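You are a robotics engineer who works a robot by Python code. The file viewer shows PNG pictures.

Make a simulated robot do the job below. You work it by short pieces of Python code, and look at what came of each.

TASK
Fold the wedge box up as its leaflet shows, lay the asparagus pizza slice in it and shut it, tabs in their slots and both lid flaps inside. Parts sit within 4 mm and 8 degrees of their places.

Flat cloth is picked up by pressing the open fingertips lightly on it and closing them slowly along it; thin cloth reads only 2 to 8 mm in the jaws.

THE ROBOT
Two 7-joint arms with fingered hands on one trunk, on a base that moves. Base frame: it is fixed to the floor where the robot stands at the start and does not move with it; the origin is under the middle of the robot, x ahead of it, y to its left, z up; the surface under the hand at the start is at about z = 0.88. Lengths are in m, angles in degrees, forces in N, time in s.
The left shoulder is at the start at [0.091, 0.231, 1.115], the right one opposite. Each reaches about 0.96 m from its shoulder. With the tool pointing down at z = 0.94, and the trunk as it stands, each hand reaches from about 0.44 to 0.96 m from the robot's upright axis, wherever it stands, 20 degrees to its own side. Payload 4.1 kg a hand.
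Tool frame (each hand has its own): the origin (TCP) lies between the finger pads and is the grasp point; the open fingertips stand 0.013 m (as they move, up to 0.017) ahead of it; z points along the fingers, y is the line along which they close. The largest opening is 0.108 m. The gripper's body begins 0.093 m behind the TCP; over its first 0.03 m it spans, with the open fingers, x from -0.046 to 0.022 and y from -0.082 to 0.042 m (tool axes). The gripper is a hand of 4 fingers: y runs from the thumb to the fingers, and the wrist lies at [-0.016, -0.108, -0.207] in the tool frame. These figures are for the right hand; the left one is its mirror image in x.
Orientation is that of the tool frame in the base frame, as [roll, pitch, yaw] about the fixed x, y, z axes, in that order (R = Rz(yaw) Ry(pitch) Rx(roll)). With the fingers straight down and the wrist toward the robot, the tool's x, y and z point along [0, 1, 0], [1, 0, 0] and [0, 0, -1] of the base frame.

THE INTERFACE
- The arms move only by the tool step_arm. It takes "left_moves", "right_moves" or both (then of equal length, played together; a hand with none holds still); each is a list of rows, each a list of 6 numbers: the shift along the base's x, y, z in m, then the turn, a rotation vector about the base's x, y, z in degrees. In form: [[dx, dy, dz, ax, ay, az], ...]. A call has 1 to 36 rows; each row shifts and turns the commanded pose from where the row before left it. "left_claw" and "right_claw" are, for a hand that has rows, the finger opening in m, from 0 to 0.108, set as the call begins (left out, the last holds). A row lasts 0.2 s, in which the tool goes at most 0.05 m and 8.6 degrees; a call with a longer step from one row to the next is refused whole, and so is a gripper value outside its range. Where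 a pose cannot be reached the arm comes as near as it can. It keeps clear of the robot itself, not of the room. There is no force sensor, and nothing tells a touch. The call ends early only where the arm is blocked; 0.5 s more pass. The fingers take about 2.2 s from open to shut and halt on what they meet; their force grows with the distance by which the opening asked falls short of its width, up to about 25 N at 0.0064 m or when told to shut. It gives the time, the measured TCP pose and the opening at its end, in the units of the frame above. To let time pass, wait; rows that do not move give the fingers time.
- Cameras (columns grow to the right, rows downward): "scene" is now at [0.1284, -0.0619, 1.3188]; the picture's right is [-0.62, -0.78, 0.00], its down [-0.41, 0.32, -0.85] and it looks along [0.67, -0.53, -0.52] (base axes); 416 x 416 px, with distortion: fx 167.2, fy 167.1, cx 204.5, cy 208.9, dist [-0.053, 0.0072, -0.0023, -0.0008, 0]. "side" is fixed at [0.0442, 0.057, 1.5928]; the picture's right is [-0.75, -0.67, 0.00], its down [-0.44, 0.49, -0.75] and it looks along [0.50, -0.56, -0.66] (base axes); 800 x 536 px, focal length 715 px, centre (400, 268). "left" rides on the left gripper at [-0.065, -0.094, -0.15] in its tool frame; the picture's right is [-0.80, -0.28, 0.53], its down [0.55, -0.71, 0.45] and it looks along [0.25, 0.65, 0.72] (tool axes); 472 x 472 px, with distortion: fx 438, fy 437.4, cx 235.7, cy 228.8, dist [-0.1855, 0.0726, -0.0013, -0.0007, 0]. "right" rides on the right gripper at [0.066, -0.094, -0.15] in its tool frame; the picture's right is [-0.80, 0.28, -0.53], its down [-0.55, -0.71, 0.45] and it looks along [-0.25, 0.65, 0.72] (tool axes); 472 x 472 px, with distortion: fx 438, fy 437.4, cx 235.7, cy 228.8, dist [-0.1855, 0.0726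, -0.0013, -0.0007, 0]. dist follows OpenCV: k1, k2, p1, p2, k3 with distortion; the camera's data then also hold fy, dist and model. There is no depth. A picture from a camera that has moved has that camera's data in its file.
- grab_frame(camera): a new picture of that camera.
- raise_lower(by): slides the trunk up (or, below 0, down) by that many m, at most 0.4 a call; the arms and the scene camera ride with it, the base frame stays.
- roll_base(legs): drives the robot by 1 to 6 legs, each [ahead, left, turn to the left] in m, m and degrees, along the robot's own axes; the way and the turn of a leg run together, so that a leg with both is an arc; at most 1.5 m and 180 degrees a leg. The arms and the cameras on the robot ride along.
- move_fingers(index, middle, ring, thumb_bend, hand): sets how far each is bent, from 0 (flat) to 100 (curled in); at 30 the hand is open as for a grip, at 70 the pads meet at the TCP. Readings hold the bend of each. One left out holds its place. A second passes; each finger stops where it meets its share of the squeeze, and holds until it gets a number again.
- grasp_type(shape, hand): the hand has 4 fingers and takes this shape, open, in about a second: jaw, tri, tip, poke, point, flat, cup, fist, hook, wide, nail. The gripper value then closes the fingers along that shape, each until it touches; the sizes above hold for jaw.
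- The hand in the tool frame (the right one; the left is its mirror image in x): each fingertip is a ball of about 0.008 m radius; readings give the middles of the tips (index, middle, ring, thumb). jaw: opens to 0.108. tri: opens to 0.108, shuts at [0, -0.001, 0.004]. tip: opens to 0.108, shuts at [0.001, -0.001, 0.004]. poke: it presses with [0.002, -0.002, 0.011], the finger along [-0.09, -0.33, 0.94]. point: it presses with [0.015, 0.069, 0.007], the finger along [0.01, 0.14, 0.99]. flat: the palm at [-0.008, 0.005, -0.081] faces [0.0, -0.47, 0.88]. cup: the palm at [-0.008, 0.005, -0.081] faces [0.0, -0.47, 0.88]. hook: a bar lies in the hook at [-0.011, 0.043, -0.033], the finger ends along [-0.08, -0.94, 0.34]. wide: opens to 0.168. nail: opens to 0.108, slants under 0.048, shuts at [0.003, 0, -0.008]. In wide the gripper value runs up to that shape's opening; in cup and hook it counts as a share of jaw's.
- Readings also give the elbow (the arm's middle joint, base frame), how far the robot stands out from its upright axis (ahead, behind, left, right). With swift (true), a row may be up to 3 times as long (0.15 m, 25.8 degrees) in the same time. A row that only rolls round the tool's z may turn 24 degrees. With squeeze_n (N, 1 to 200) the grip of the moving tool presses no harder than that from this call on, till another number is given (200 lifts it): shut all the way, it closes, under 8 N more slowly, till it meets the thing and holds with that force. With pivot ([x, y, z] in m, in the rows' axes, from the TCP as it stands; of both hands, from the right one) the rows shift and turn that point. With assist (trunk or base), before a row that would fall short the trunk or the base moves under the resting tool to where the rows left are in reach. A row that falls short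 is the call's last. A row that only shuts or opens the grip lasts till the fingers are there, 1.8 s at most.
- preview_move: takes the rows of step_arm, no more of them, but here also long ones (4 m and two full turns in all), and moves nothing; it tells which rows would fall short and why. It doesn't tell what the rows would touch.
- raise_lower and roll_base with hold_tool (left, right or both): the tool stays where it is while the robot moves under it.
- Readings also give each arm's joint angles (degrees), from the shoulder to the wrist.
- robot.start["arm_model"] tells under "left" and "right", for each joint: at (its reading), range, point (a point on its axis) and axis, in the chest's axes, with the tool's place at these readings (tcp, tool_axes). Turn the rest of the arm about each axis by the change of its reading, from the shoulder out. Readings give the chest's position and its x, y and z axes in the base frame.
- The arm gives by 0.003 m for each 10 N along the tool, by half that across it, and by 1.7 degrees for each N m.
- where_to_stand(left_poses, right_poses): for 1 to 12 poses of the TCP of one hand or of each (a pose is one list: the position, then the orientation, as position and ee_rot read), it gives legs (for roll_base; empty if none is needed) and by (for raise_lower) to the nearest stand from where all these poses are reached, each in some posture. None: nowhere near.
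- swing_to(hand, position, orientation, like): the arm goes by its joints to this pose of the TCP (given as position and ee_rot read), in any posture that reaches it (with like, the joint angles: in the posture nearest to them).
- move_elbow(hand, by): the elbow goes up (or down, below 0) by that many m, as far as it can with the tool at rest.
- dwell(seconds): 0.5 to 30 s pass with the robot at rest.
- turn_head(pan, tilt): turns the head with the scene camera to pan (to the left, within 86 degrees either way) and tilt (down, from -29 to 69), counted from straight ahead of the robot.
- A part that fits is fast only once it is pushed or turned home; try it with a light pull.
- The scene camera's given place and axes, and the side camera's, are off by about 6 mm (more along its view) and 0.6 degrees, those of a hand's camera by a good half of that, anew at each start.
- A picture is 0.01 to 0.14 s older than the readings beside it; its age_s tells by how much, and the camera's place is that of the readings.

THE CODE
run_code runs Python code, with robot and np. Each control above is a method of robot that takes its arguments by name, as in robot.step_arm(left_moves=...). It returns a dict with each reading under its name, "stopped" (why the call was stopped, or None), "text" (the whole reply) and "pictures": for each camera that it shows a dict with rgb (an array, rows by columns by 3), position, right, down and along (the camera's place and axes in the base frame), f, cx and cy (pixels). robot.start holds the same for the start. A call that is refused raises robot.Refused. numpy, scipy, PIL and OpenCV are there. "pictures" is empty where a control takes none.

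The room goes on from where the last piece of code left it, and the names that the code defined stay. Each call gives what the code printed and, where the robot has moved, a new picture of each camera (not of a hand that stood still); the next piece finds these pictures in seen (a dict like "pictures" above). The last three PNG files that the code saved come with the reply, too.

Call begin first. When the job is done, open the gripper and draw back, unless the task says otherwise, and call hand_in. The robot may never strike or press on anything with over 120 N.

Request:
begin()

```text
The code runs in /workdir/runs/start0.
time_s: 0.0
left_position: [0.588, -0.0407, 1.1024]
left_ee_rot: [-179.9, -0.1, 89.9]
left_opening: 0.1078
left_shape: jaw
left_bend: [30.0, 30.0, 30.0, 30.0]
left_fingertips: [[-0.0092, 0.0614, 0.0041], [0.0104, 0.0632, 0.0045], [0.0279, 0.0618, -0.0003], [0.0069, -0.0598, 0.0022]]
left_joint angles: [105.3, 38.1, -62.6, 91.1, -105.7, 95.7, -106.7]
left_elbow: [0.4434, 0.3058, 1.2533]
right_position: [0.3981, -0.5444, 1.1463]
right_ee_rot: [-179.9, 0.0, 89.9]
right_opening: 0.108
right_shape: jaw
right_bend: [30.0, 30.0, 30.0, 30.0]
right_fingertips: [[0.0092, 0.0608, 0.0043], [-0.0092, 0.0616, 0.0039], [-0.0275, 0.062, 0.0006], [-0.0071, -0.0602, 0.0024]]
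right_joint angles: [-8.8, 87.9, 59.5, 120.5, 97.4, -101.9, 27.8]
right_elbow: [0.0638, -0.6265, 1.1011]
trunk travel left (down, up): [-0.595, 0.345]
robot x, y, heading: [0.0012, 0.0005, 0.3]
stands out: [0.67, 0.289, 0.37, 0.694]
chest position: [0.0037, -0.002, 1.0879]
chest axes: [[1.0, 0.0, -0.0031], [0.0, 1.0, 0.0021], [0.0031, -0.0021, 1.0]]
head pan, tilt: [-38.5, 31.0]
at 0 s; pictures: scene, right, left, side
```

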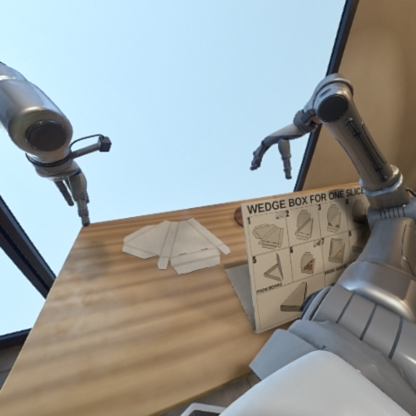

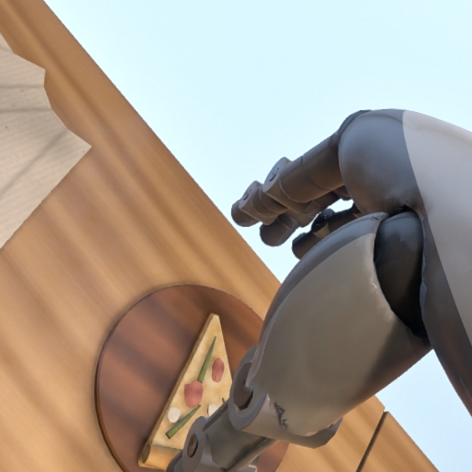

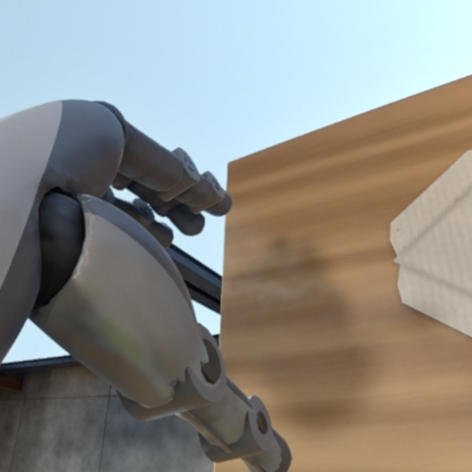

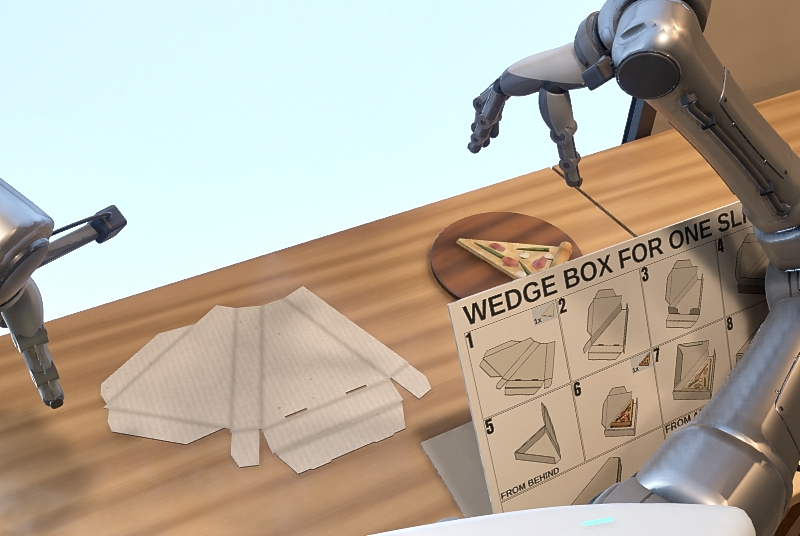

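```python
from PIL import Image
import cv2, json
print(robot.start.keys())
print(robot.start['text'][:3000])
for k,v in robot.start['pictures'].items():
    print(k,{a:(b if a!='rgb' else b.shape) for a,b in v.items()})
print(robot.start['arm_model'])
def crop(p,box,s,name):
    im=Image.fromarray(p['rgb'] if isinstance(p,dict) else p).crop(box)
    im=im.resize((int(im.width*s),int(im.height*s)),Image.BICUBIC); im.save(name)
P=robot.start['pictures']
crop(P['side'],(440,200,800,536),3,'a.png')
crop(P['side'],(80,270,450,490),3,'b.png')
```

```text
dict_keys(['stopped', 'text', 'time_s', 'left_position', 'left_ee_rot', 'left_opening', 'left_shape', 'left_bend', 'left_fingertips', 'left_joint angles', 'left_elbow', 'right_position', 'right_ee_rot', 'right_opening', 'right_shape', 'right_bend', 'right_fingertips', 'right_joint angles', 'right_elbow', 'trunk travel left (down, up)', 'robot x, y, heading', 'stands out', 'chest position', 'chest axes', 'head pan, tilt', 'pictures', 'arm_model'])
time_s: 0.0
left_position: [0.588, -0.0407, 1.1024]
left_ee_rot: [-179.9, -0.1, 89.9]
left_opening: 0.1078
left_shape: jaw
left_bend: [30.0, 30.0, 30.0, 30.0]
left_fingertips: [[-0.0092, 0.0614, 0.0041], [0.0104, 0.0632, 0.0045], [0.0279, 0.0618, -0.0003], [0.0069, -0.0598, 0.0022]]
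left_joint angles: [105.3, 38.1, -62.6, 91.1, -105.7, 95.7, -106.7]
left_elbow: [0.4434, 0.3058, 1.2533]
right_position: [0.3981, -0.5444, 1.1463]
right_ee_rot: [-179.9, 0.0, 89.9]
right_opening: 0.108
right_shape: jaw
right_bend: [30.0, 30.0, 30.0, 30.0]
right_fingertips: [[0.0092, 0.0608, 0.0043], [-0.0092, 0.0616, 0.0039], [-0.0275, 0.062, 0.0006], [-0.0071, -0.0602, 0.0024]]
right_joint angles: [-8.8, 87.9, 59.5, 120.5, 97.4, -101.9, 27.8]
right_elbow: [0.0638, -0.6265, 1.1011]
trunk travel left (down, up): [-0.595, 0.345]
robot x, y, heading: [0.0012, 0.0005, 0.3]
stands out: [0.67, 0.289, 0.37, 0.694]
chest position: [0.0037, -0.002, 1.0879]
chest axes: [[1.0, 0.0, -0.0031], [0.0, 1.0, 0.0021], [0.0031, -0.0021, 1.0]]
head pan, tilt: [-38.5, 31.0]
scene {'position': array([ 0.1284, -0.0619,  1.3188]), 'right': array([-6.228e-01, -7.824e-01,  3.000e-04]), 'down': array([-0.406 ,  0.3228, -0.855 ]), 'along': array([ 0.6688, -0.5326, -0.5187]), 'f': 167.2, 'cx': 204.5, 'cy': 208.9, 'fy': 167.1, 'dist': array([-0.053 ,  0.0072, -0.0023, -0.0008,  0.    ]), 'model': 'radial', 'age_s': 0.046, 'rgb': (416, 416, 3)}
right {'position': array([ 0.3058, -0.4795,  1.2972]), 'right': array([ 0.2833, -0.798 ,  0.5318]), 'down': array([-0.7065, -0.5487, -0.4469]), 'along': array([ 0.6484, -0.2492, -0.7194]), 'f': 438.0, 'cx': 235.7, 'cy': 228.8, 'fy': 437.4, 'dist': array([-0.1855,  0.0726, -0.0013, -0.0007,  0.    ]), 'model': 'radial', 'age_s': 0.025, 'rgb': (472, 472, 3)}
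left {'position': array([ 0.4945, -0.1069,  1.2517]), 'right': array([-0.2836, -0.797 , -0.5332]), 'down': array([-0.7058,  0.5499, -0.4466]), 'along': array([ 0.6493,  0.2497, -0.7184]), 'f': 438.0, 'cx': 235.7, 'cy': 228.8, 'fy': 437.4, 'dist': array([-0.1855,  0.0726, -0.0013, -0.0007,  0.    ]), 'model': 'radial', 'age_s': 0.035, 'rgb': (472, 472, 3)}
side {'position': array([0.0442, 0.057 , 1.5928]), 'right': array([-0.7464, -0.6655,  0.    ]), 'down': array([-0.4382,  0.4915, -0.7526]), 'along': array([ 0.5009, -0.5618, -0.6585]), 'f': 715.0, 'cx': 400.0, 'cy': 268.0, 'age_s': 0.086, 'rgb': (536, 800, 3)}
{'left': {'at': [105.3, 38.13, -62.56, 91.07, -105.73, 95.74, -106.69], 'range': [[-66.0, 170.0], [-23.0, 147.0], [-147.0, 147.0], [2.0, 144.0], [-164.0, 164.0], [-115.0, 115.0], [-172.0, 172.0]], 'point': [[0.0666, 0.1679, 0.0002], [0.0875, 0.2335, 0.0263], [0.1908, 0.2644, 0.0658], [0.4378, 0.3067, 0.1661], [0.4839, 0.2141, 0.2041], [0.4716, -0.0185, 0.2237], [0.505, -0.0187, 0.1799]], 'axis': [[0.0009, -0.956, -0.2935], [-0.2667, -0.2831, 0.9212], [-0.8998, -0.2694, -0.3433], [0.3959, -0.1729, -0.9019], [-0.1667, 0.9523, -0.2557], [0.7619, 0.2891, 0.5796], [-0.606, 0.0025, 0.7954]], 'slides': [False, False, False, False, False, False, False], 'tcp': [0.5809, -0.0354, 0.0174], 'tool_axes': [[0.0, 1.0, -0.0031], [1.0, 0.0, 0.0053], [0.0053, -0.0031, -1.0]]}, 'right': {'at': [-8.82, 87.86, 59.49, 120.51, 97.35, -101.93, 27.78], 'range': [[-66.0, 170.0], [-23.0, 147.0], [-147.0, 147.0], [2.0, 144.0], [-164.0, 164.0], [-115.0, 115.0], [-172.0, 172.0]], 'point': [[0.0666, -0.1634, 0.0009], [0.0632, -0.2369, 0.0012], [0.0574, -0.3515, -0.0024], [0.0635, -0.6209, 0.0137], [0.1317, -0.6005, 0.098], [0.2822, -0.5552, 0.2709], [0.3156, -0.5554, 0.2272]], 'axis': [[-0.0009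, -0.9547, 0.2975], [-0.9886, 0.0456, 0.1432], [-0.0506, -0.9982, -0.0316], [-0.7799, 0.0197, 0.6256], [0.5632, 0.4582, 0.6876], [0.3707, -0.8838, 0.2854], [0.6061, -0.0026, -0.7954]], 'slides': [False, False, False, False, False, False, False], 'tcp': [0.3916, -0.5397, 0.0645], 'tool_axes': [[0.0001, 1.0, -0.0032], [1.0, 0.0, 0.0053], [0.0053, -0.0032, -1.0]]}}
at 0 s; pictures: a.png, b.png
```

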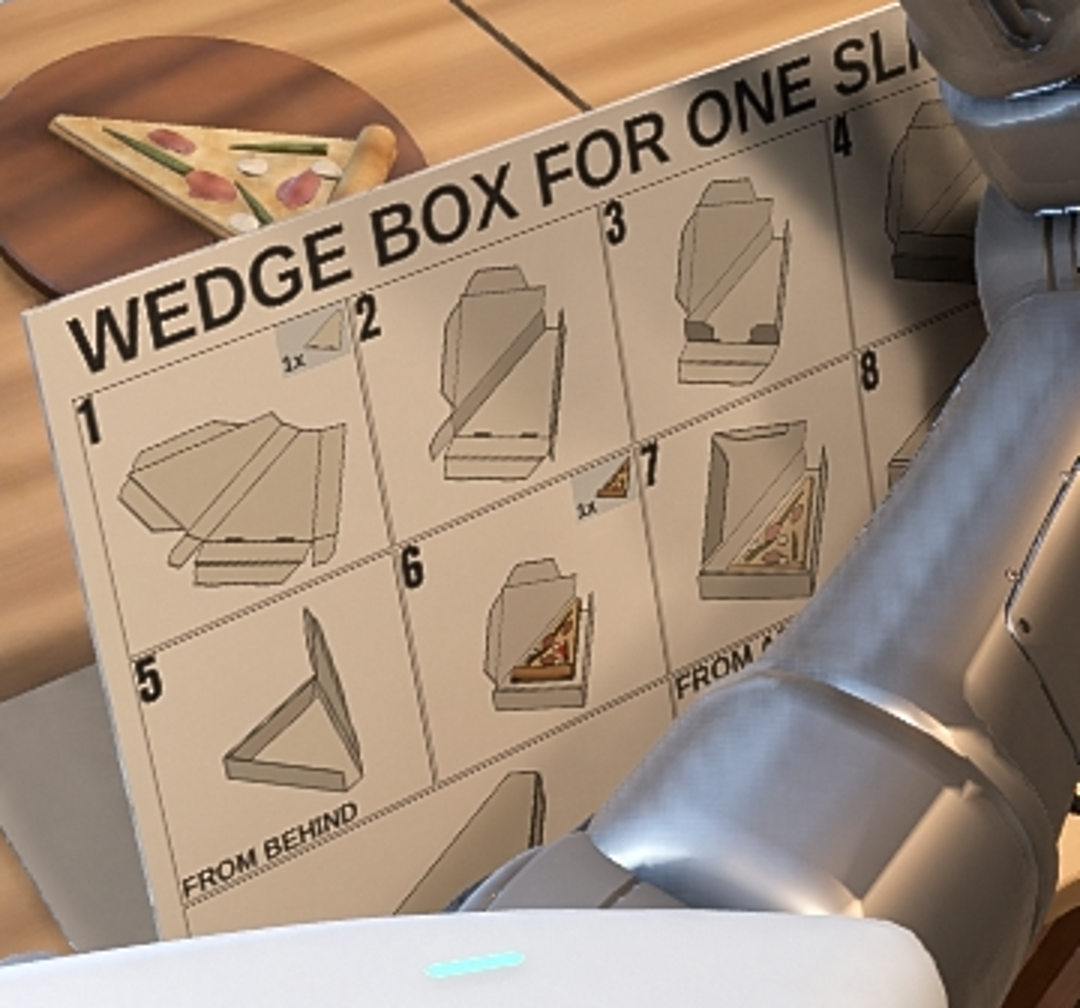

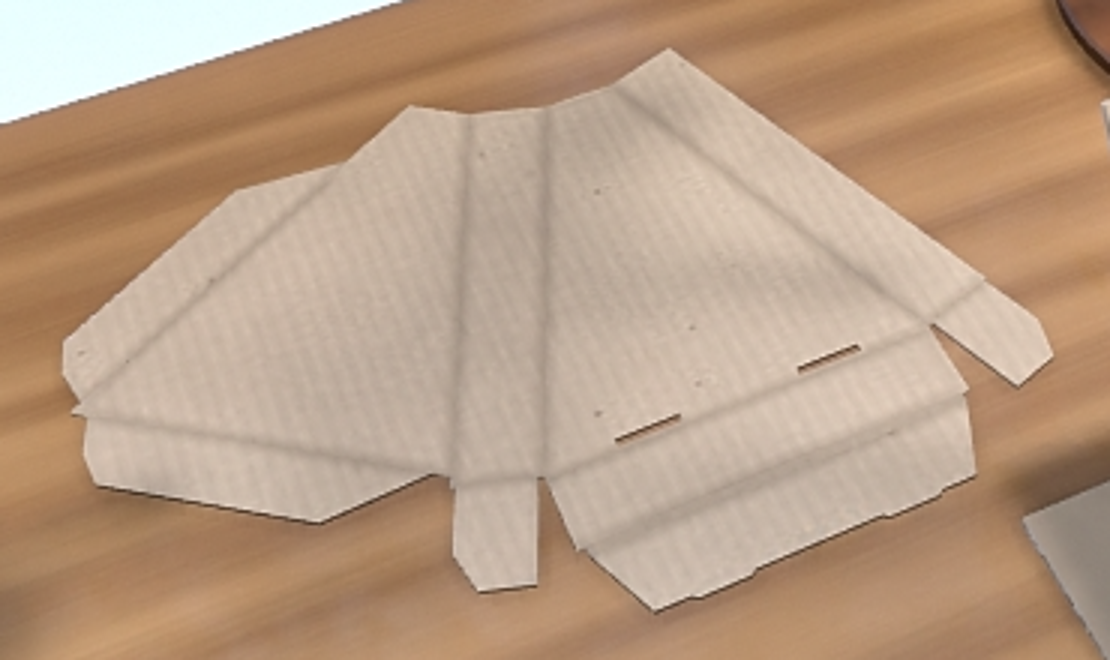

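```python
from scipy.spatial.transform import Rotation as Rot
np.set_printoptions(precision=4,suppress=True,linewidth=150)
def Kd(p):
    K=np.array([[p['f'],0,p['cx']],[0,p.get('fy',p['f']),p['cy']],[0,0,1.]])
    d=np.array(p.get('dist',np.zeros(5)),float)
    return K,d
def Rc(p): return np.array([p['right'],p['down'],p['along']],float)
def ray(p,uv):
    K,d=Kd(p)
    n=cv2.undistortPointsIter(np.array(uv,float).reshape(-1,1,2),K,d,None,None,(cv2.TERM_CRITERIA_COUNT|cv2.TERM_CRITERIA_EPS,50,1e-9)).reshape(-1,2)
    r=np.c_[n,np.ones(len(n))]@Rc(p)
    return r/np.linalg.norm(r,axis=1)[:,None]
def onz(p,uv,z):
    r=ray(p,uv); o=np.array(p['position'])
    return o+r*((z-o[2])/r[:,2])[:,None]
def proj(p,X):
    K,d=Kd(p)
    Xc=(np.array(X,float).reshape(-1,3)-np.array(p['position']))@Rc(p).T
    return cv2.projectPoints(Xc,np.zeros(3),np.zeros(3),K,d)[0].reshape(-1,2)
def tri(obs):
    A=np.zeros((3,3));b=np.zeros(3)
    for p,uv in obs:
        r=ray(p,uv)[0];M=np.eye(3)-np.outer(r,r);A+=M;b+=M@np.array(p['position'])
    X=np.linalg.solve(A,b)
    return X,[np.round(proj(p,X)[0]-np.array(uv),1) for p,uv in obs]
def ortho(p,x0,x1,y0,y1,z,s=2000):
    # image up = +x, left=+y
    xs=x1-np.arange(int((x1-x0)*s))/s; ys=y1-np.arange(int((y1-y0)*s))/s
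    X,Y=np.meshgrid(xs,ys,indexing='ij')
    Pn=np.stack([X,Y,np.full_like(X,z)],-1).reshape(-1,3)
    Xc=(Pn-np.array(p['position']))@Rc(p).T
    K,d=Kd(p)
    x=Xc[:,0]/Xc[:,2];y=Xc[:,1]/Xc[:,2];r2=x*x+y*y
    k=1+d[0]*r2+d[1]*r2*r2+d[4]*r2**3
    xd=x*k+2*d[2]*x*y+d[3]*(r2+2*x*x); yd=y*k+d[2]*(r2+2*y*y)+2*d[3]*x*y
    u=K[0,0]*xd+K[0,2]; v=K[1,1]*yd+K[1,2]
    u[(Xc[:,2]<0)|(r2>4)]=-10
    return cv2.remap(p['rgb'],u.reshape(X.shape).astype('f4'),v.reshape(X.shape).astype('f4'),cv2.INTER_CUBIC)
def grid(im,x0,x1,y0,y1,s,step=0.05):
    im=im.copy()
    for x in np.arange(np.ceil(x0/step)*step,x1,step):
        r=int(round((x1-x)*s)); im[r:r+1,::4]=(0,0,255); cv2.putText(im,'%.2f'%x,(2,r-2),0,0.4,(0,0,255),1)
    for y in np.arange(np.ceil(y0/step)*step,y1,step):
        c=int(round((y1-y)*s)); im[::4,c:c+1]=(0,0,255); cv2.putText(im,'%.2f'%y,(c+2,12),0,0.4,(0,0,255),1)
    return im
def so(p,x0,x1,y0,y1,z,s,name,step=0.05):
    Image.fromarray(grid(ortho(p,x0,x1,y0,y1,z,s),x0,x1,y0,y1,s,step)).save(name)
so(P['side'],0.15,0.85,-0.85,0.05,0.88,1200,'a.png')
so(P['scene'],0.15,0.85,-0.85,0.05,0.88,1200,'b.png')
print(tri([(P['side'],(303,286)),(P['right'],(91,147))]))
print(tri([(P['side'],(448,303)),(P['scene'],(241,203))]))
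print(tri([(P['side'],(457,240)),(P['right'],(213,314))]))
print(tri([(P['side'],(104,407)),(P['left'],(394,262))]))
```

```text
(array([ 0.6513, -0.4163,  0.8927]), [array([1.2, 1.6]), array([ 1.3, -2. ])])
(array([ 0.3215, -0.3169,  1.1453]), [array([-1.6, -0. ]), array([0.7, 0.1])])
(array([ 0.5333, -0.6227,  0.9179]), [array([1.2, 1. ]), array([ 0.8, -2.1])])
(array([ 0.6814, -0.1093,  0.8864]), [array([-1.2,  0. ]), array([ 1.6, -0. ])])
at 0 s; pictures: a.png, b.png
```

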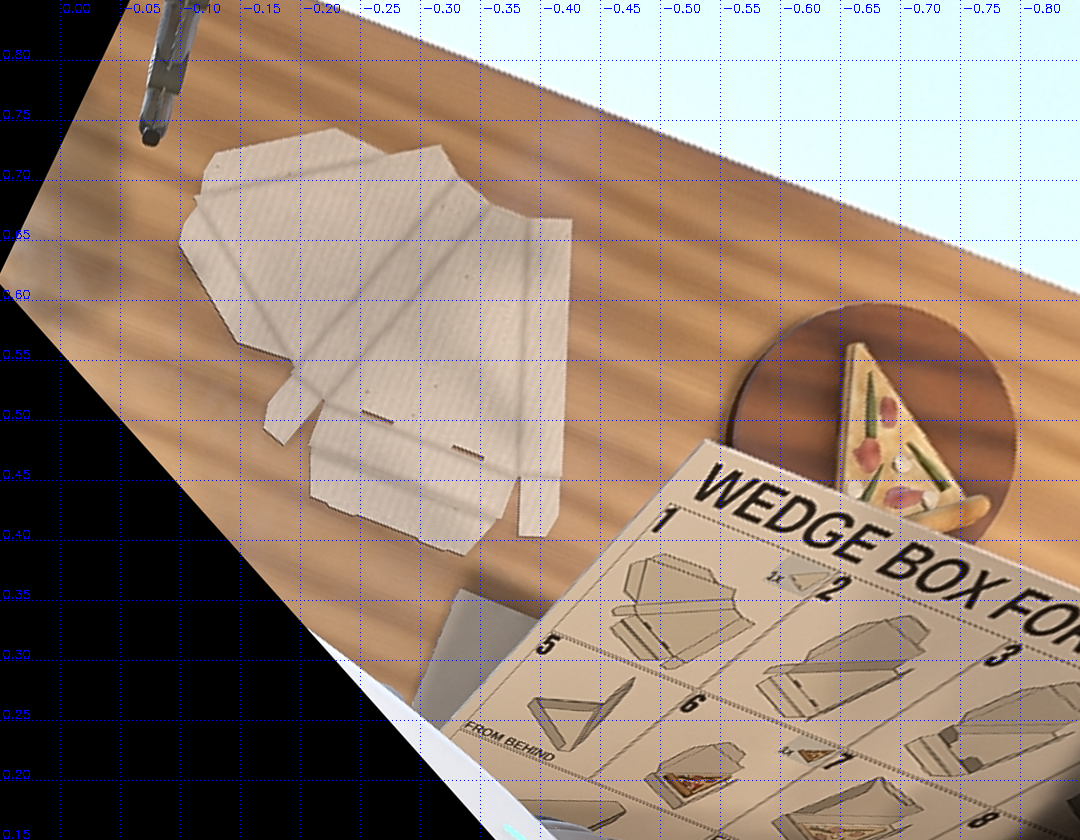

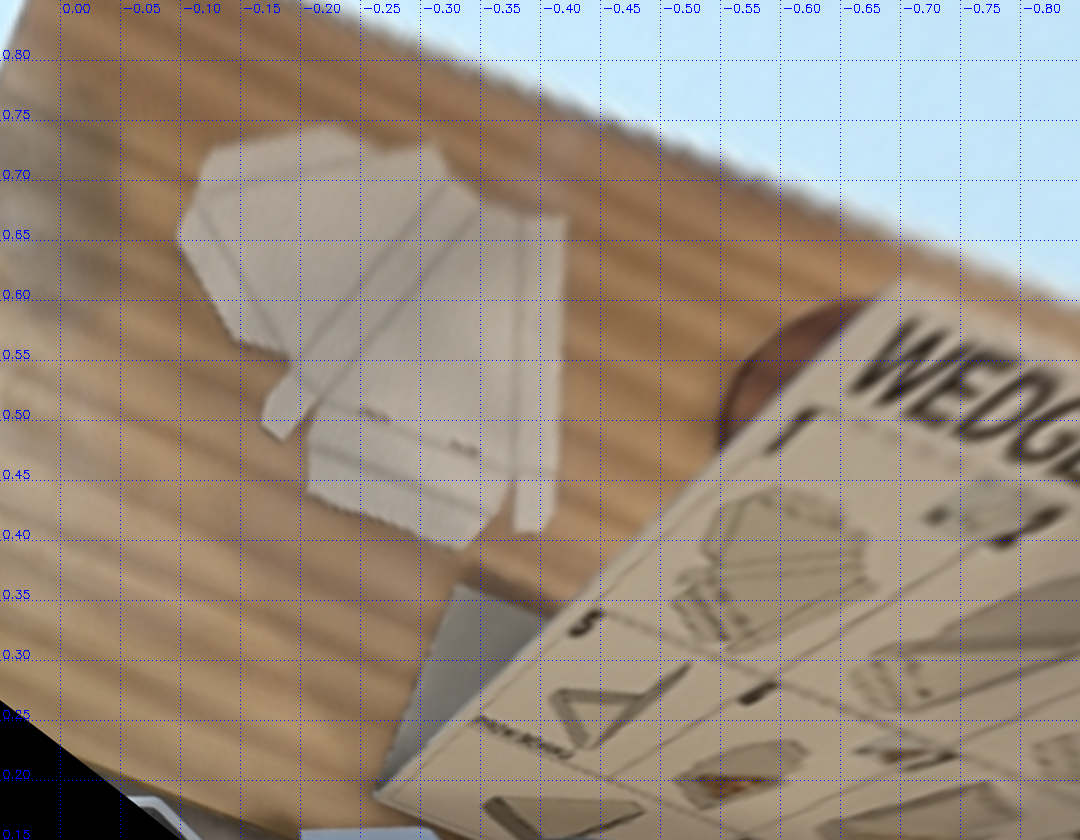

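```python
import datetime
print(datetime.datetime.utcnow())
ims=[]
views={}
for pan,tilt in [(20,45),(80,40),(-80,45),(-20,55)]:
    r=robot.turn_head(pan=pan,tilt=tilt)
    p=robot.grab_frame(camera='scene')['pictures']['scene']
    views[(pan,tilt)]=p
    ims.append(p['rgb'])
Image.fromarray(np.vstack([np.hstack(ims[:2]),np.hstack(ims[2:])])).resize((1248,1248),Image.BICUBIC).save('a.png')
print(r['text'])
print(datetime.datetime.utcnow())
```

```text
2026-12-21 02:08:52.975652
time_s: 7.9
left_position: [0.5876, -0.0406, 1.1025]
left_ee_rot: [-179.9, -0.1, 89.9]
left_opening: 0.1078
left_shape: jaw
left_bend: [30.0, 30.0, 30.0, 30.0]
left_fingertips: [[-0.0092, 0.0614, 0.0041], [0.0104, 0.0632, 0.0045], [0.0279, 0.0618, -0.0003], [0.0069, -0.0598, 0.0022]]
left_joint angles: [105.3, 38.1, -62.6, 91.1, -105.7, 95.8, -106.7]
left_elbow: [0.4422, 0.3063, 1.254]
right_position: [0.3978, -0.5444, 1.1461]
right_ee_rot: [-179.9, 0.0, 89.9]
right_opening: 0.108
right_shape: jaw
right_bend: [30.0, 30.0, 30.0, 30.0]
right_fingertips: [[0.0092, 0.0608, 0.0043], [-0.0092, 0.0616, 0.0039], [-0.0275, 0.062, 0.0006], [-0.0071, -0.0602, 0.0024]]
right_joint angles: [-8.8, 87.8, 59.5, 120.5, 97.4, -102.0, 27.8]
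right_elbow: [0.0638, -0.6265, 1.1011]
trunk travel left (down, up): [-0.595, 0.345]
robot x, y, heading: [0.0012, 0.0005, 0.3]
stands out: [0.669, 0.289, 0.37, 0.694]
chest position: [0.0037, -0.002, 1.0879]
chest axes: [[1.0, 0.0, -0.0031], [0.0, 1.0, 0.0021], [0.0031, -0.0021, 1.0]]
head pan, tilt: [-20.0, 55.0]
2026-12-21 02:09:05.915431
at 8 s; pictures: scene, side, a.png
```

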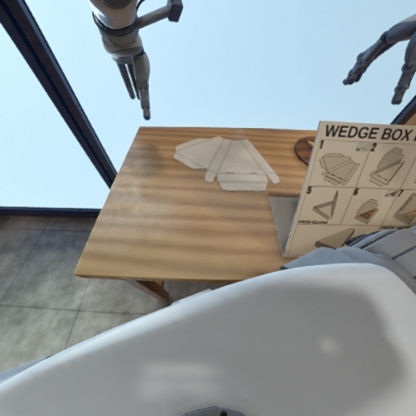

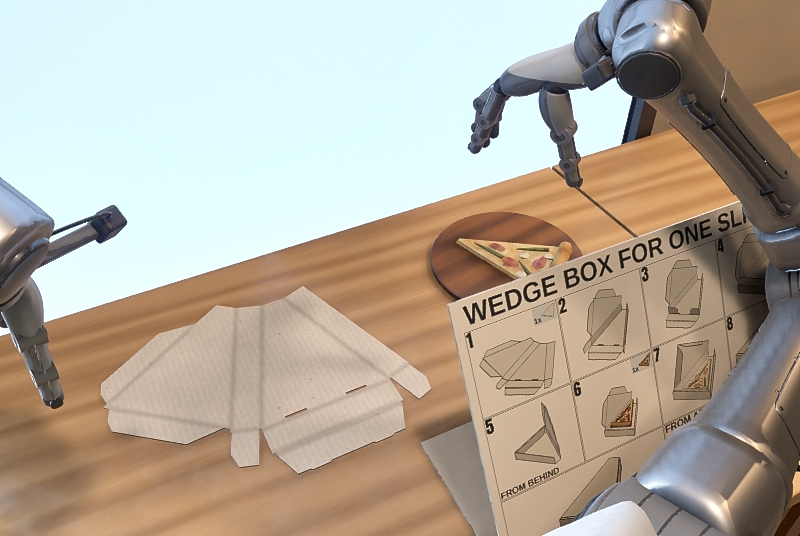

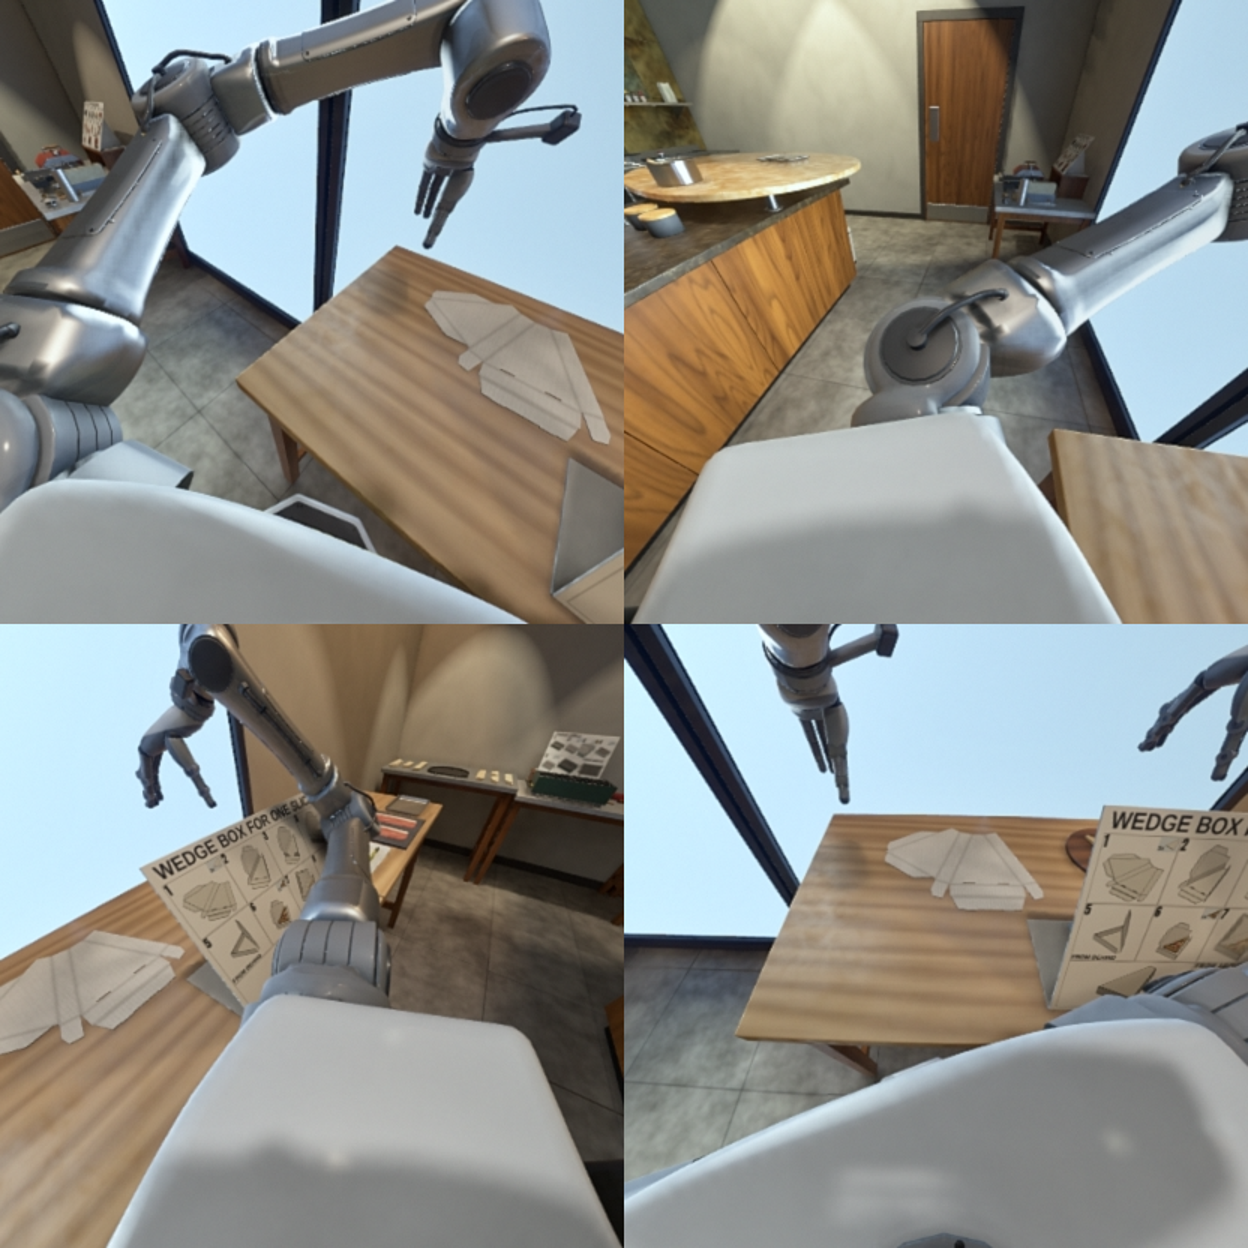

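```python
p=views[(80,40)]
print('counter floor',onz(p,[((858-624)/1.5,275/1.5),((745-624)/1.5,410/1.5),((630-624)/1.5,590/1.5)],0))
print('counter top',onz(p,[((848-624)/1.5,185/1.5),((630-624)/1.5,315/1.5)],0.9))
print('window',onz(p,[((1150-624)/1.5,440/1.5),((1075-624)/1.5,325/1.5)],0))
p=views[(-20,55)]
T=onz(p,[(139,127),(75,274),(250,280),(316,130)],0.88);print('table',T)
print('stand',onz(p,[(274,197),(282,256),(299,198)],0.88))
print('window',onz(p,[(0,214),(97,215)],0))
a=np.radians(-20);U=np.array([np.cos(a),np.sin(a),0]);V=np.array([-np.sin(a),np.cos(a),0]);Z=np.array([0,0,1.])
print(T@U,T@V)
print(np.degrees(np.arctan2(*(T[0]-T[1])[[1,0]])),np.degrees(np.arctan2(*(T[0]-T[3])[[1,0]])))
print(tri([(views[(-20,55)],(319,121)),(P['side'],(448,303))]))
```

```text
counter floor [[-0.272   2.3345  0.    ]
 [-0.8531  0.96    0.    ]
 [-1.0167  0.2561  0.    ]]
counter top [[-0.1605  1.9878  0.9   ]
 [-0.6388  0.6942  0.9   ]]
window [[1.2815 0.3976 0.    ]
 [1.4176 1.2764 0.    ]]
table [[ 0.9162  0.0008  0.88  ]
 [ 0.315   0.2302  0.88  ]
 [ 0.165  -0.1538  0.88  ]
 [ 0.6233 -0.7529  0.88  ]]
stand [[ 0.3552 -0.3425  0.88  ]
 [ 0.1869 -0.256   0.88  ]
 [ 0.3244 -0.4153  0.88  ]]
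window [[1.5824 1.5673 0.    ]
 [1.2372 0.6296 0.    ]]
[0.8607 0.2172 0.2077 0.8433] [ 0.3141  0.3241 -0.0881 -0.4943]
-20.88965836193679 68.7658895647175
(array([ 0.3303, -0.3267,  1.1331]), [array([1.4, 0.6]), array([-2.9, -0.4])])
at 8 s; pictures: none, as the robot has not moved
```

```python
ST={}
def upd(r):
    ST.update({k:v for k,v in r.items() if k not in('pictures','text')})
    if r.get('stopped'): print('STOPPED:',r['stopped'])
    return r
def pose(h): return np.array(ST[h+'_position'],float),Rot.from_euler('xyz',ST[h+'_ee_rot'],degrees=True)
def show(h=None):
    for hh in ([h] if h else ['left','right']):
        print(hh,ST[hh+'_position'],ST[hh+'_ee_rot'],'open',ST[hh+'_opening'],'q',ST[hh+'_joint angles'],'elb',ST[hh+'_elbow'])
r=upd(robot.step_arm(right_moves=[[0,0,0.03,0,0,0]]*4,left_moves=[[0,0,0.02,0,0,0]]*4))
print(r['text'])
r=upd(robot.roll_base(legs=[[-0.12,0.15,0]]))
print(r['text'])
```

```text
time_s: 9.9
left_position: [0.5872, -0.0397, 1.1826]
left_ee_rot: [-179.9, -0.1, 89.9]
left_opening: 0.1078
left_shape: jaw
left_bend: [30.0, 30.0, 30.0, 30.0]
left_fingertips: [[-0.0092, 0.0614, 0.0041], [0.0104, 0.0632, 0.0045], [0.0279, 0.0618, -0.0003], [0.0069, -0.0598, 0.0022]]
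left_joint angles: [111.8, 38.3, -60.1, 82.7, -101.4, 99.4, -113.4]
left_elbow: [0.4276, 0.2933, 1.2939]
right_position: [0.3969, -0.5425, 1.2691]
right_ee_rot: [-179.9, 0.0, 89.9]
right_opening: 0.108
right_shape: jaw
right_bend: [30.0, 30.0, 30.0, 30.0]
right_fingertips: [[0.0092, 0.0608, 0.0043], [-0.0092, 0.0616, 0.0039], [-0.0275, 0.062, 0.0006], [-0.0071, -0.0602, 0.0024]]
right_joint angles: [-3.0, 103.5, 60.1, 103.4, 105.6, -105.9, 25.5]
right_elbow: [0.0833, -0.6026, 1.2075]
left joints allow a turn about the tool's z of: [50.0, -90.0]
right joints allow a turn about the tool's z of: [40.0, -80.0]
trunk travel left (down, up): [-0.595, 0.345]
robot x, y, heading: [0.0012, 0.0005, 0.3]
stands out: [0.669, 0.289, 0.365, 0.68]
chest position: [0.0037, -0.0018, 1.0879]
chest axes: [[1.0, 0.0, -0.0031], [0.0, 1.0, 0.002], [0.0031, -0.002, 1.0]]
head pan, tilt: [-20.0, 55.0]
time_s: 12.1
left_position: [0.4681, 0.1097, 1.1824]
left_ee_rot: [-179.9, -0.1, 89.9]
left_opening: 0.1078
left_shape: jaw
left_bend: [30.0, 30.0, 30.0, 30.0]
left_fingertips: [[-0.0092, 0.0614, 0.0041], [0.0104, 0.0632, 0.0045], [0.0279, 0.0618, -0.0003], [0.0069, -0.0598, 0.0022]]
left_joint angles: [111.8, 38.3, -60.2, 82.7, -101.4, 99.4, -113.4]
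left_elbow: [0.3043, 0.4419, 1.2922]
right_position: [0.2792, -0.394, 1.2685]
right_ee_rot: [-179.9, 0.0, 89.9]
right_opening: 0.108
right_shape: jaw
right_bend: [30.0, 30.0, 30.0, 30.0]
right_fingertips: [[0.0092, 0.0608, 0.0043], [-0.0092, 0.0616, 0.0039], [-0.0275, 0.062, 0.0006], [-0.0071, -0.0602, 0.0024]]
right_joint angles: [-3.0, 103.5, 60.1, 103.4, 105.6, -105.8, 25.5]
right_elbow: [-0.0322, -0.4564, 1.202]
trunk travel left (down, up): [-0.595, 0.345]
robot x, y, heading: [-0.1144, 0.1461, -0.1]
stands out: [0.669, 0.289, 0.364, 0.681]
chest position: [-0.1155, 0.1463, 1.0881]
chest axes: [[1.0, 0.0001, -0.0034], [-0.0001, 1.0, 0.0024], [0.0034, -0.0024, 1.0]]
head pan, tilt: [-20.0, 55.0]
at 12 s; pictures: scene, right, left, side
```

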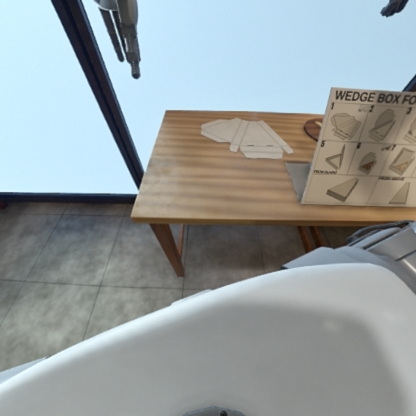

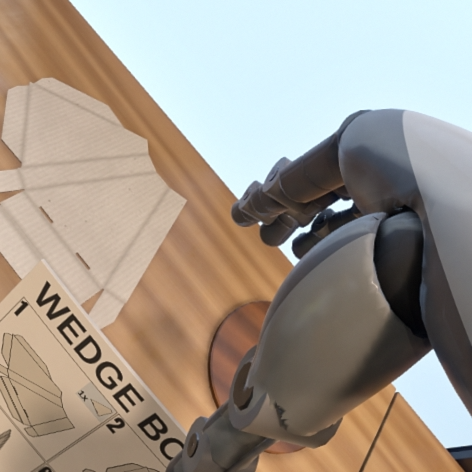

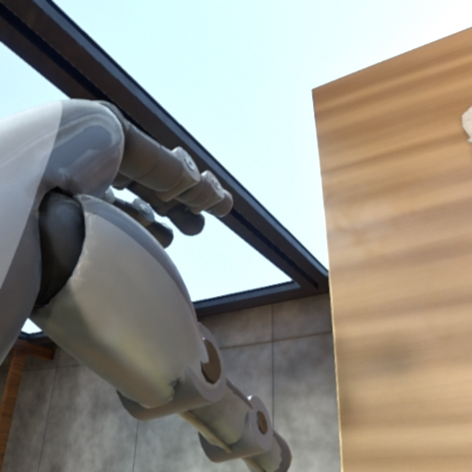

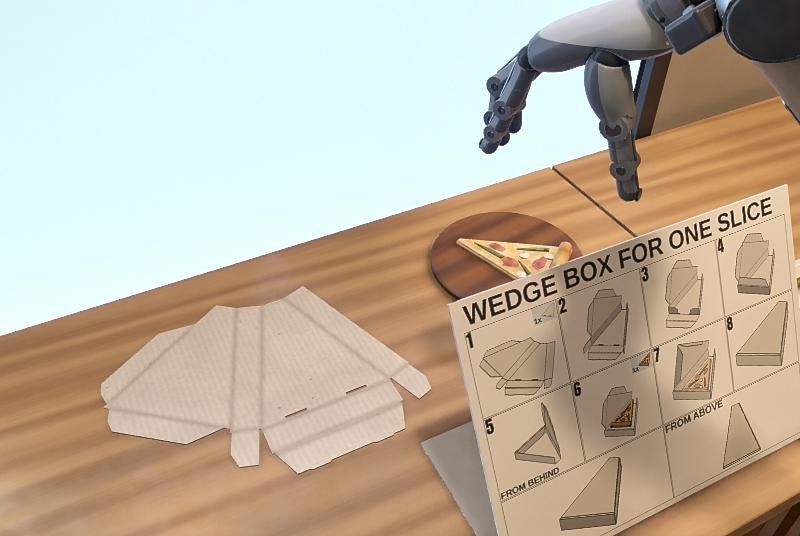

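```python
acc=[robot.grab_frame(camera='side')['pictures']['side']['rgb'].astype(float) for i in range(4)]
im=np.mean(acc,0).astype('u1')
src=np.float32([(448,303),(788,185),(797,420),(507,568)])
H=cv2.getPerspectiveTransform(src,np.float32([(0,0),(1500,0),(1500,1200),(0,1200)]))
w=cv2.warpPerspective(im,H,(1500,1200),flags=cv2.INTER_LANCZOS4)
Image.fromarray(w).save('a.png')
```

```text
at 12 s; pictures: a.png
```

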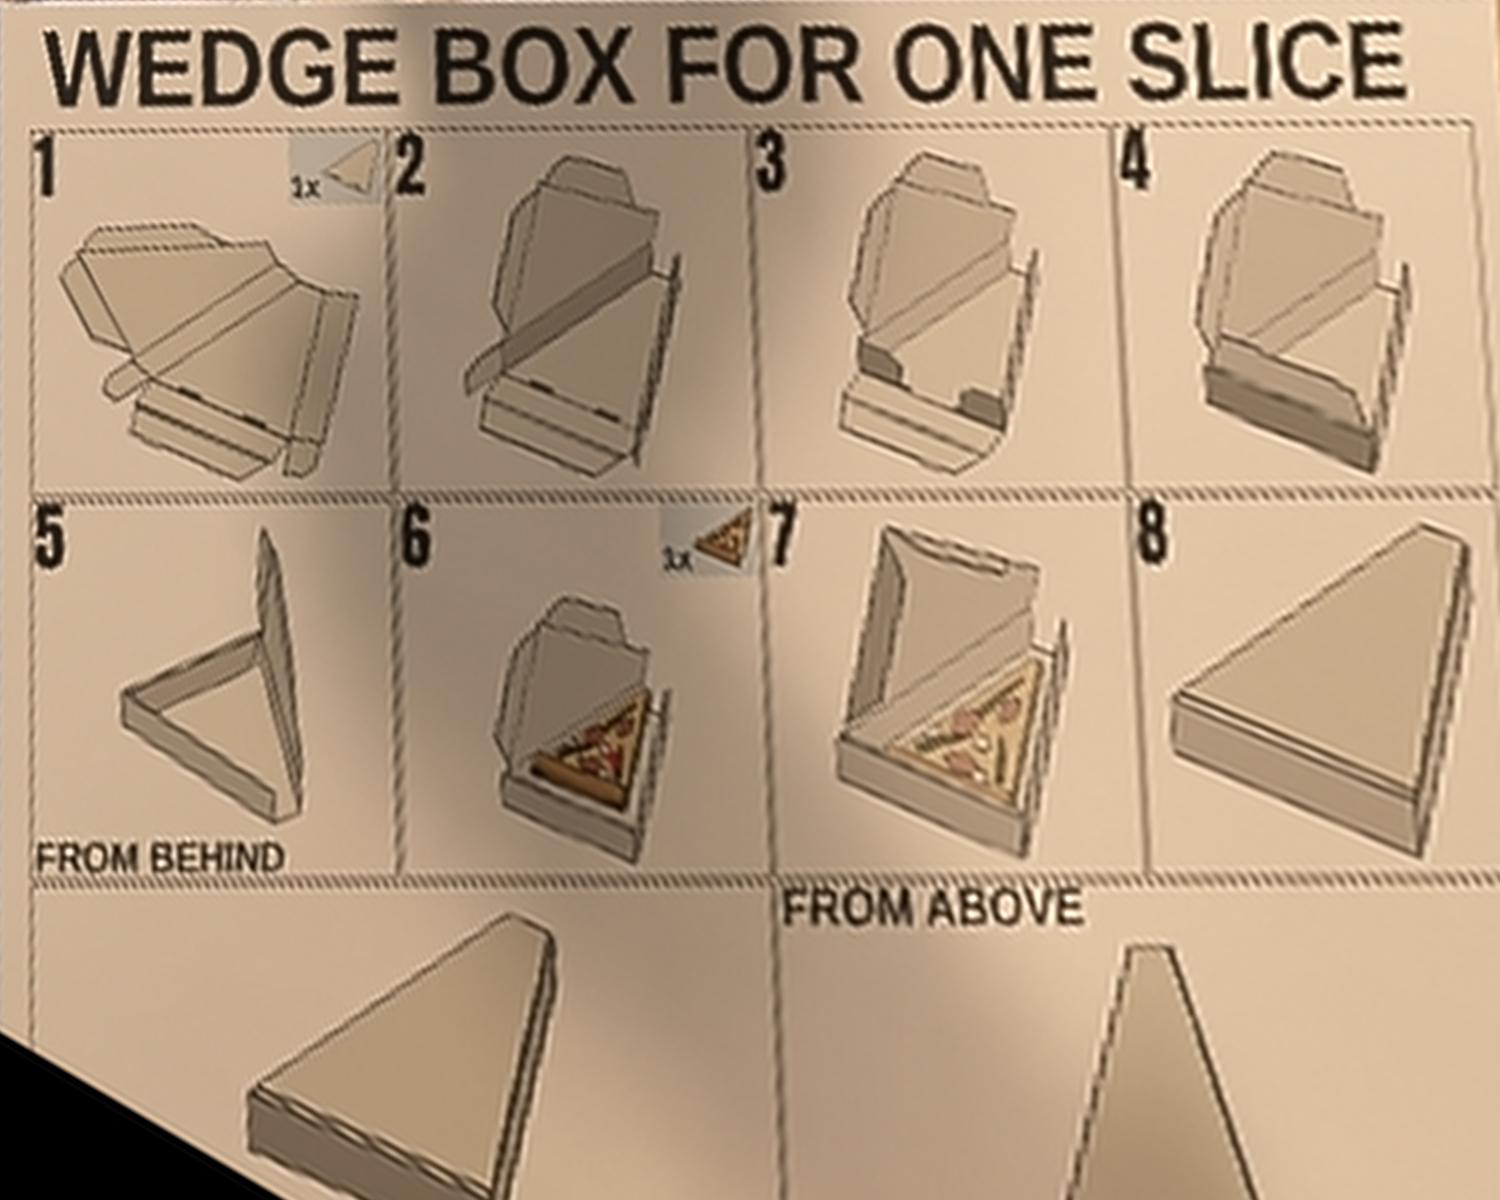

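```python
a=np.radians(-21);U=np.array([np.cos(a),np.sin(a),0]);V=np.array([-np.sin(a),np.cos(a),0])
RW=Rot.from_euler('z',-21,degrees=True)   # work frame -> base
def W2B(p): return RW.apply(p)
def B2W(p): return RW.inv().apply(p)
r=upd(robot.roll_base(legs=[[0,0.02,-21]]))
r=upd(robot.raise_lower(by=0.08))
r=upd(robot.turn_head(pan=-5,tilt=35))
print(r['text'])
AM=robot.start['arm_model']
def fk(h,q,chest=None):
    m=AM[h]; R=np.eye(3); t=np.zeros(3); pts=[];axs=[]
    for i in range(7):
        p=np.array(m['point'][i]);ax=np.array(m['axis'][i]);ax=ax/np.linalg.norm(ax)
        pts.append(R@p+t);axs.append(R@ax)
        Ri=Rot.from_rotvec(ax*np.radians(q[i]-m['at'][i])).as_matrix()
        t=R@(p-Ri@p)+t; R=R@Ri
    tcp=R@np.array(m['tcp'])+t; Rt=R@np.array(m['tool_axes']).T
    cp,cR=chest if chest is not None else (np.array(ST['chest position']),np.array(ST['chest axes']).T)
    return cp+cR@tcp, cR@Rt, np.array(pts)@cR.T+cp, np.array(axs)@cR.T
for h in('left','right'):
    t,Rt,pts,ax=fk(h,ST[h+'_joint angles']);print(t,pose(h)[0],np.degrees((Rot.from_matrix(Rt)*pose(h)[1].inv()).magnitude()));print(B2W(pts))
```

```text
time_s: 16.5
left_position: [0.4179, -0.0779, 1.2616]
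left_ee_rot: [-179.9, -0.1, 69.0]
left_opening: 0.1078
left_shape: jaw
left_bend: [30.0, 30.0, 30.0, 30.0]
left_fingertips: [[-0.0092, 0.0614, 0.0041], [0.0104, 0.0632, 0.0045], [0.0279, 0.0618, -0.0003], [0.0069, -0.0598, 0.0022]]
left_joint angles: [111.9, 38.4, -60.3, 82.8, -101.3, 99.3, -113.3]
left_elbow: [0.388, 0.2906, 1.3739]
right_position: [0.0611, -0.4791, 1.3485]
right_ee_rot: [-179.9, -0.1, 68.9]
right_opening: 0.108
right_shape: jaw
right_bend: [30.0, 30.0, 30.0, 30.0]
right_fingertips: [[0.0092, 0.0608, 0.0043], [-0.0092, 0.0616, 0.0039], [-0.0275, 0.062, 0.0006], [-0.0071, -0.0602, 0.0024]]
right_joint angles: [-2.5, 103.4, 59.8, 103.6, 105.6, -105.9, 25.6]
right_elbow: [-0.2556, -0.4269, 1.2833]
trunk travel left (down, up): [-0.675, 0.265]
robot x, y, heading: [-0.117, 0.1724, -20.9]
stands out: [0.669, 0.289, 0.365, 0.681]
chest position: [-0.1129, 0.1654, 1.1677]
chest axes: [[0.9331, -0.3596, -0.0031], [0.3596, 0.9331, 0.0021], [0.0022, -0.0031, 1.0]]
head pan, tilt: [-5.0, 35.0]
[ 0.4157 -0.0746  1.2645] [ 0.4179 -0.0779  1.2616] 0.22699287347968342
[[-0.0979  0.2818  1.168 ]
 [-0.0776  0.3466  1.1965]
 [ 0.0218  0.3743  1.247 ]
 [ 0.2571  0.4093  1.3745]
 [ 0.3062  0.3249  1.4255]
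 [ 0.3063  0.0957  1.4712]
 [ 0.3395  0.0956  1.4273]]
[ 0.0583 -0.4756  1.3509] [ 0.0611 -0.4791  1.3485] 0.2724336362041345
[[-0.0983 -0.0495  1.1681]
 [-0.0994 -0.1231  1.168 ]
 [-0.0999 -0.2348  1.1946]
 [-0.0839 -0.4895  1.2826]
 [-0.0244 -0.4739  1.3742]
 [ 0.1161 -0.4392  1.5576]
 [ 0.1494 -0.4393  1.5138]]
at 16 s; pictures: scene, right, left, side
```

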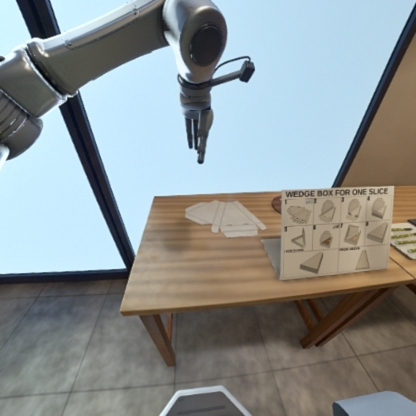

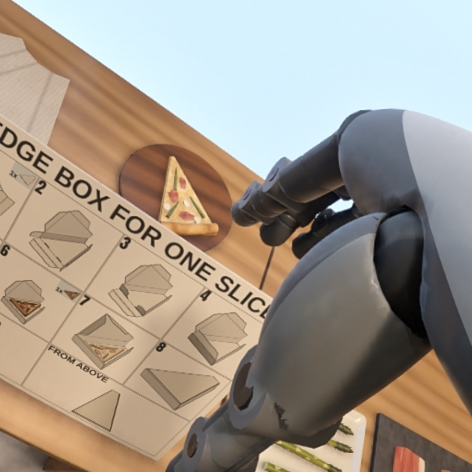

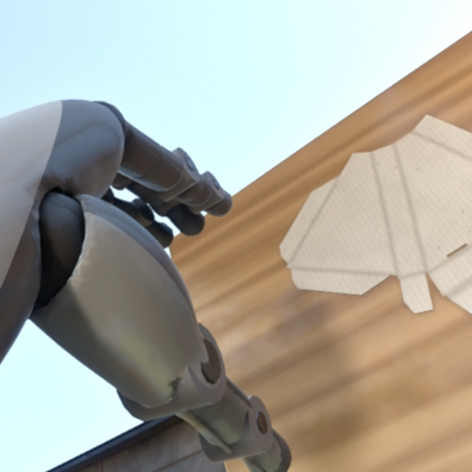

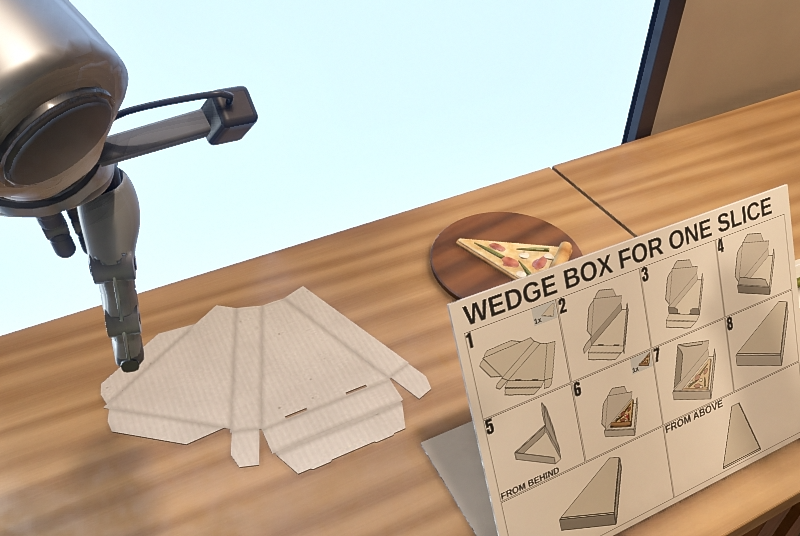

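```python
def unit(v): v=np.array(v,float); return v/np.linalg.norm(v)
def Rzy(z,y):
    z=unit(z);y=np.array(y,float);y=unit(y-z*(y@z));return Rot.from_matrix(np.c_[np.cross(y,z),y,z])
R0=Rzy([0,0,-1],[1,0,0])
def rv(ax,deg): return Rot.from_rotvec(unit(ax)*np.radians(deg))
def ori(yaw=0,pitch=0,roll=0):
    # yaw: heading of tool y in W; pitch>0: fingers swing toward +tool y (forward); roll>0: fingers swing toward tool +x
    return rv(Z,yaw)*R0*rv([1,0,0],-pitch)*rv([0,1,0],roll)
def wpose(h):
    p,R=pose(h);return B2W(p),RW.inv()*R
CMD={}
def sync(h=None):
    for hh in ([h] if h else ['left','right']): CMD[hh]=wpose(hh)
sync()
def interp(a,b,n):
    d=(b[1]*a[1].inv()).as_rotvec()
    return [(a[0]+(b[0]-a[0])*k/n,Rot.from_rotvec(d*k/n)*a[1]) for k in range(1,n+1)]
def nst(a,b,v,w): return max(1,int(np.ceil(np.linalg.norm(b[0]-a[0])/v-1e-9)),int(np.ceil(np.degrees((b[1]*a[1].inv()).magnitude())/w-1e-9)))
def torows(a,seq):
    out=[]
    for b in seq:
        out.append([float(x) for x in np.r_[W2B(b[0]-a[0]),np.degrees(W2B((b[1]*a[1].inv()).as_rotvec()))]]);a=b
    return out
def norm_wp(h,wps):
    if wps is None: return None
    if isinstance(wps,tuple): wps=[wps]
    out=[];last=CMD[h]
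    for p,R in wps:
        last=(last[0] if p is None else np.array(p,float), last[1] if R is None else R);out.append(last)
    return out
def plan(left=None,right=None,v=0.03,w=7):
    W={h:norm_wp(h,x) for h,x in(('left',left),('right',right)) if x is not None}
    m=max(len(x) for x in W.values())
    for h in W: W[h]=W[h]+[W[h][-1]]*(m-len(W[h]))
    seq={h:[] for h in W};cur={h:CMD[h] for h in W}
    for i in range(m):
        n=max(nst(cur[h],W[h][i],v,w) for h in W)
        for h in W: seq[h]+=interp(cur[h],W[h][i],n);cur[h]=W[h][i]
    return seq
LAST={}
def go(left=None,right=None,v=0.03,w=7,lc=None,rc=None,quiet=False,**kw):
    seq=plan(left,right,v,w);n=len(next(iter(seq.values())))
    for i in range(0,n,36):
        args=dict(kw)
        for h in seq: args[h+'_moves']=torows(CMD[h],seq[h][i:i+36])
        if lc is not None: args['left_claw']=lc
        if rc is not None: args['right_claw']=rc
        r=upd(robot.step_arm(**args));LAST['r']=r
        for h in seq: CMD[h]=seq[h][i:i+36][-1]
        if r['stopped']:
            print(r['text'][:400])
            for h in seq: sync(h)
            return False
    if not quiet:
        for h in seq: err(h)
    return True
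def err(h):
    p,R=wpose(h);print(h,'at',p,'err mm',np.round((p-CMD[h][0])*1000,1),'deg',np.round(np.degrees((R*CMD[h][1].inv()).as_rotvec()),1),'bend',ST[h+'_bend'],'elb',np.round(B2W(ST[h+'_elbow']),2),'q',np.round(ST[h+'_joint angles']).astype(int))
def prev(left=None,right=None,v=0.05,w=8):
    seq=plan(left,right,v,w);args={}
    for h in seq:
        s=seq[h];idx=np.unique(np.linspace(0,len(s)-1,min(len(s),36)).round().astype(int))
        args[h+'_moves']=torows(CMD[h],[s[i] for i in idx])
    r=robot.preview_move(**args);print(r['text']);return r
def tips(h):
    p,R=wpose(h);return p+R.apply(ST[h+'_fingertips'])
def snap(c,n=1):
    ps=[robot.grab_frame(camera=c)['pictures'][c] for i in range(n)]
    p=dict(ps[-1]);p['rgb']=np.mean([q['rgb'] for q in ps],0).astype('u1');p['cam']=c
    for k in('position','right','down','along'): p[k]=B2W(np.array(p[k],float))
    if c in('left','right'): p['tool']=wpose(c)
    return p
def camtool(h):
    p=robot.start['pictures'][h];tp=np.array(robot.start[h+'_position']);R=Rot.from_euler('xyz',robot.start[h+'_ee_rot'],degrees=True)
    return R.inv().apply(p['position']-tp),R.inv().apply(Rc(p))
CT={h:camtool(h) for h in('left','right')};print(CT)
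def look(h,target,R,dist,px=None):
    px=px or ((345,220) if h=='left' else (127,220))
    c,A=CT[h];d=unit(np.array([(px[0]-235.7)/438,(px[1]-228.8)/438,1])@A)
    return np.array(target)-R.apply(c+d*dist),R
print(CMD)
t=look('left',(0.6,-0.06,0.88),ori(0,-25,0),0.42);print(t[0]);prev(left=t)
```

```text
{'left': (array([-0.0661, -0.0936, -0.1493]), array([[-0.7984, -0.2813,  0.5323],
       [ 0.5479, -0.706 ,  0.4488],
       [ 0.2496,  0.6501,  0.7177]])), 'right': (array([ 0.0647, -0.0927, -0.1507]), array([[-0.7975,  0.2838, -0.5323],
       [-0.5499, -0.7048,  0.4481],
       [-0.2481,  0.6501,  0.7183]]))}
{'left': (array([0.4181, 0.077 , 1.2616]), Rotation.from_matrix(array([[-0.    ,  1.    , -0.0017],
                            [ 1.    ,  0.    ,  0.0017],
                            [ 0.0017, -0.0017, -1.    ]]))), 'right': (array([ 0.2287, -0.4254,  1.3485]), Rotation.from_matrix(array([[ 0.0017,  1.    , -0.0017],
                            [ 1.    , -0.0017,  0.0017],
                            [ 0.0017, -0.0017, -1.    ]])))}
[ 0.5473 -0.0099  1.1182]
every row is in reach
left fingertips at the last pose, as now bent (base frame): [[0.554, -0.234, 1.09], [0.562, -0.217, 1.089], [0.57, -0.201, 1.093], [0.457, -0.18, 1.143]]
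at 16 s; pictures: scene, side
```

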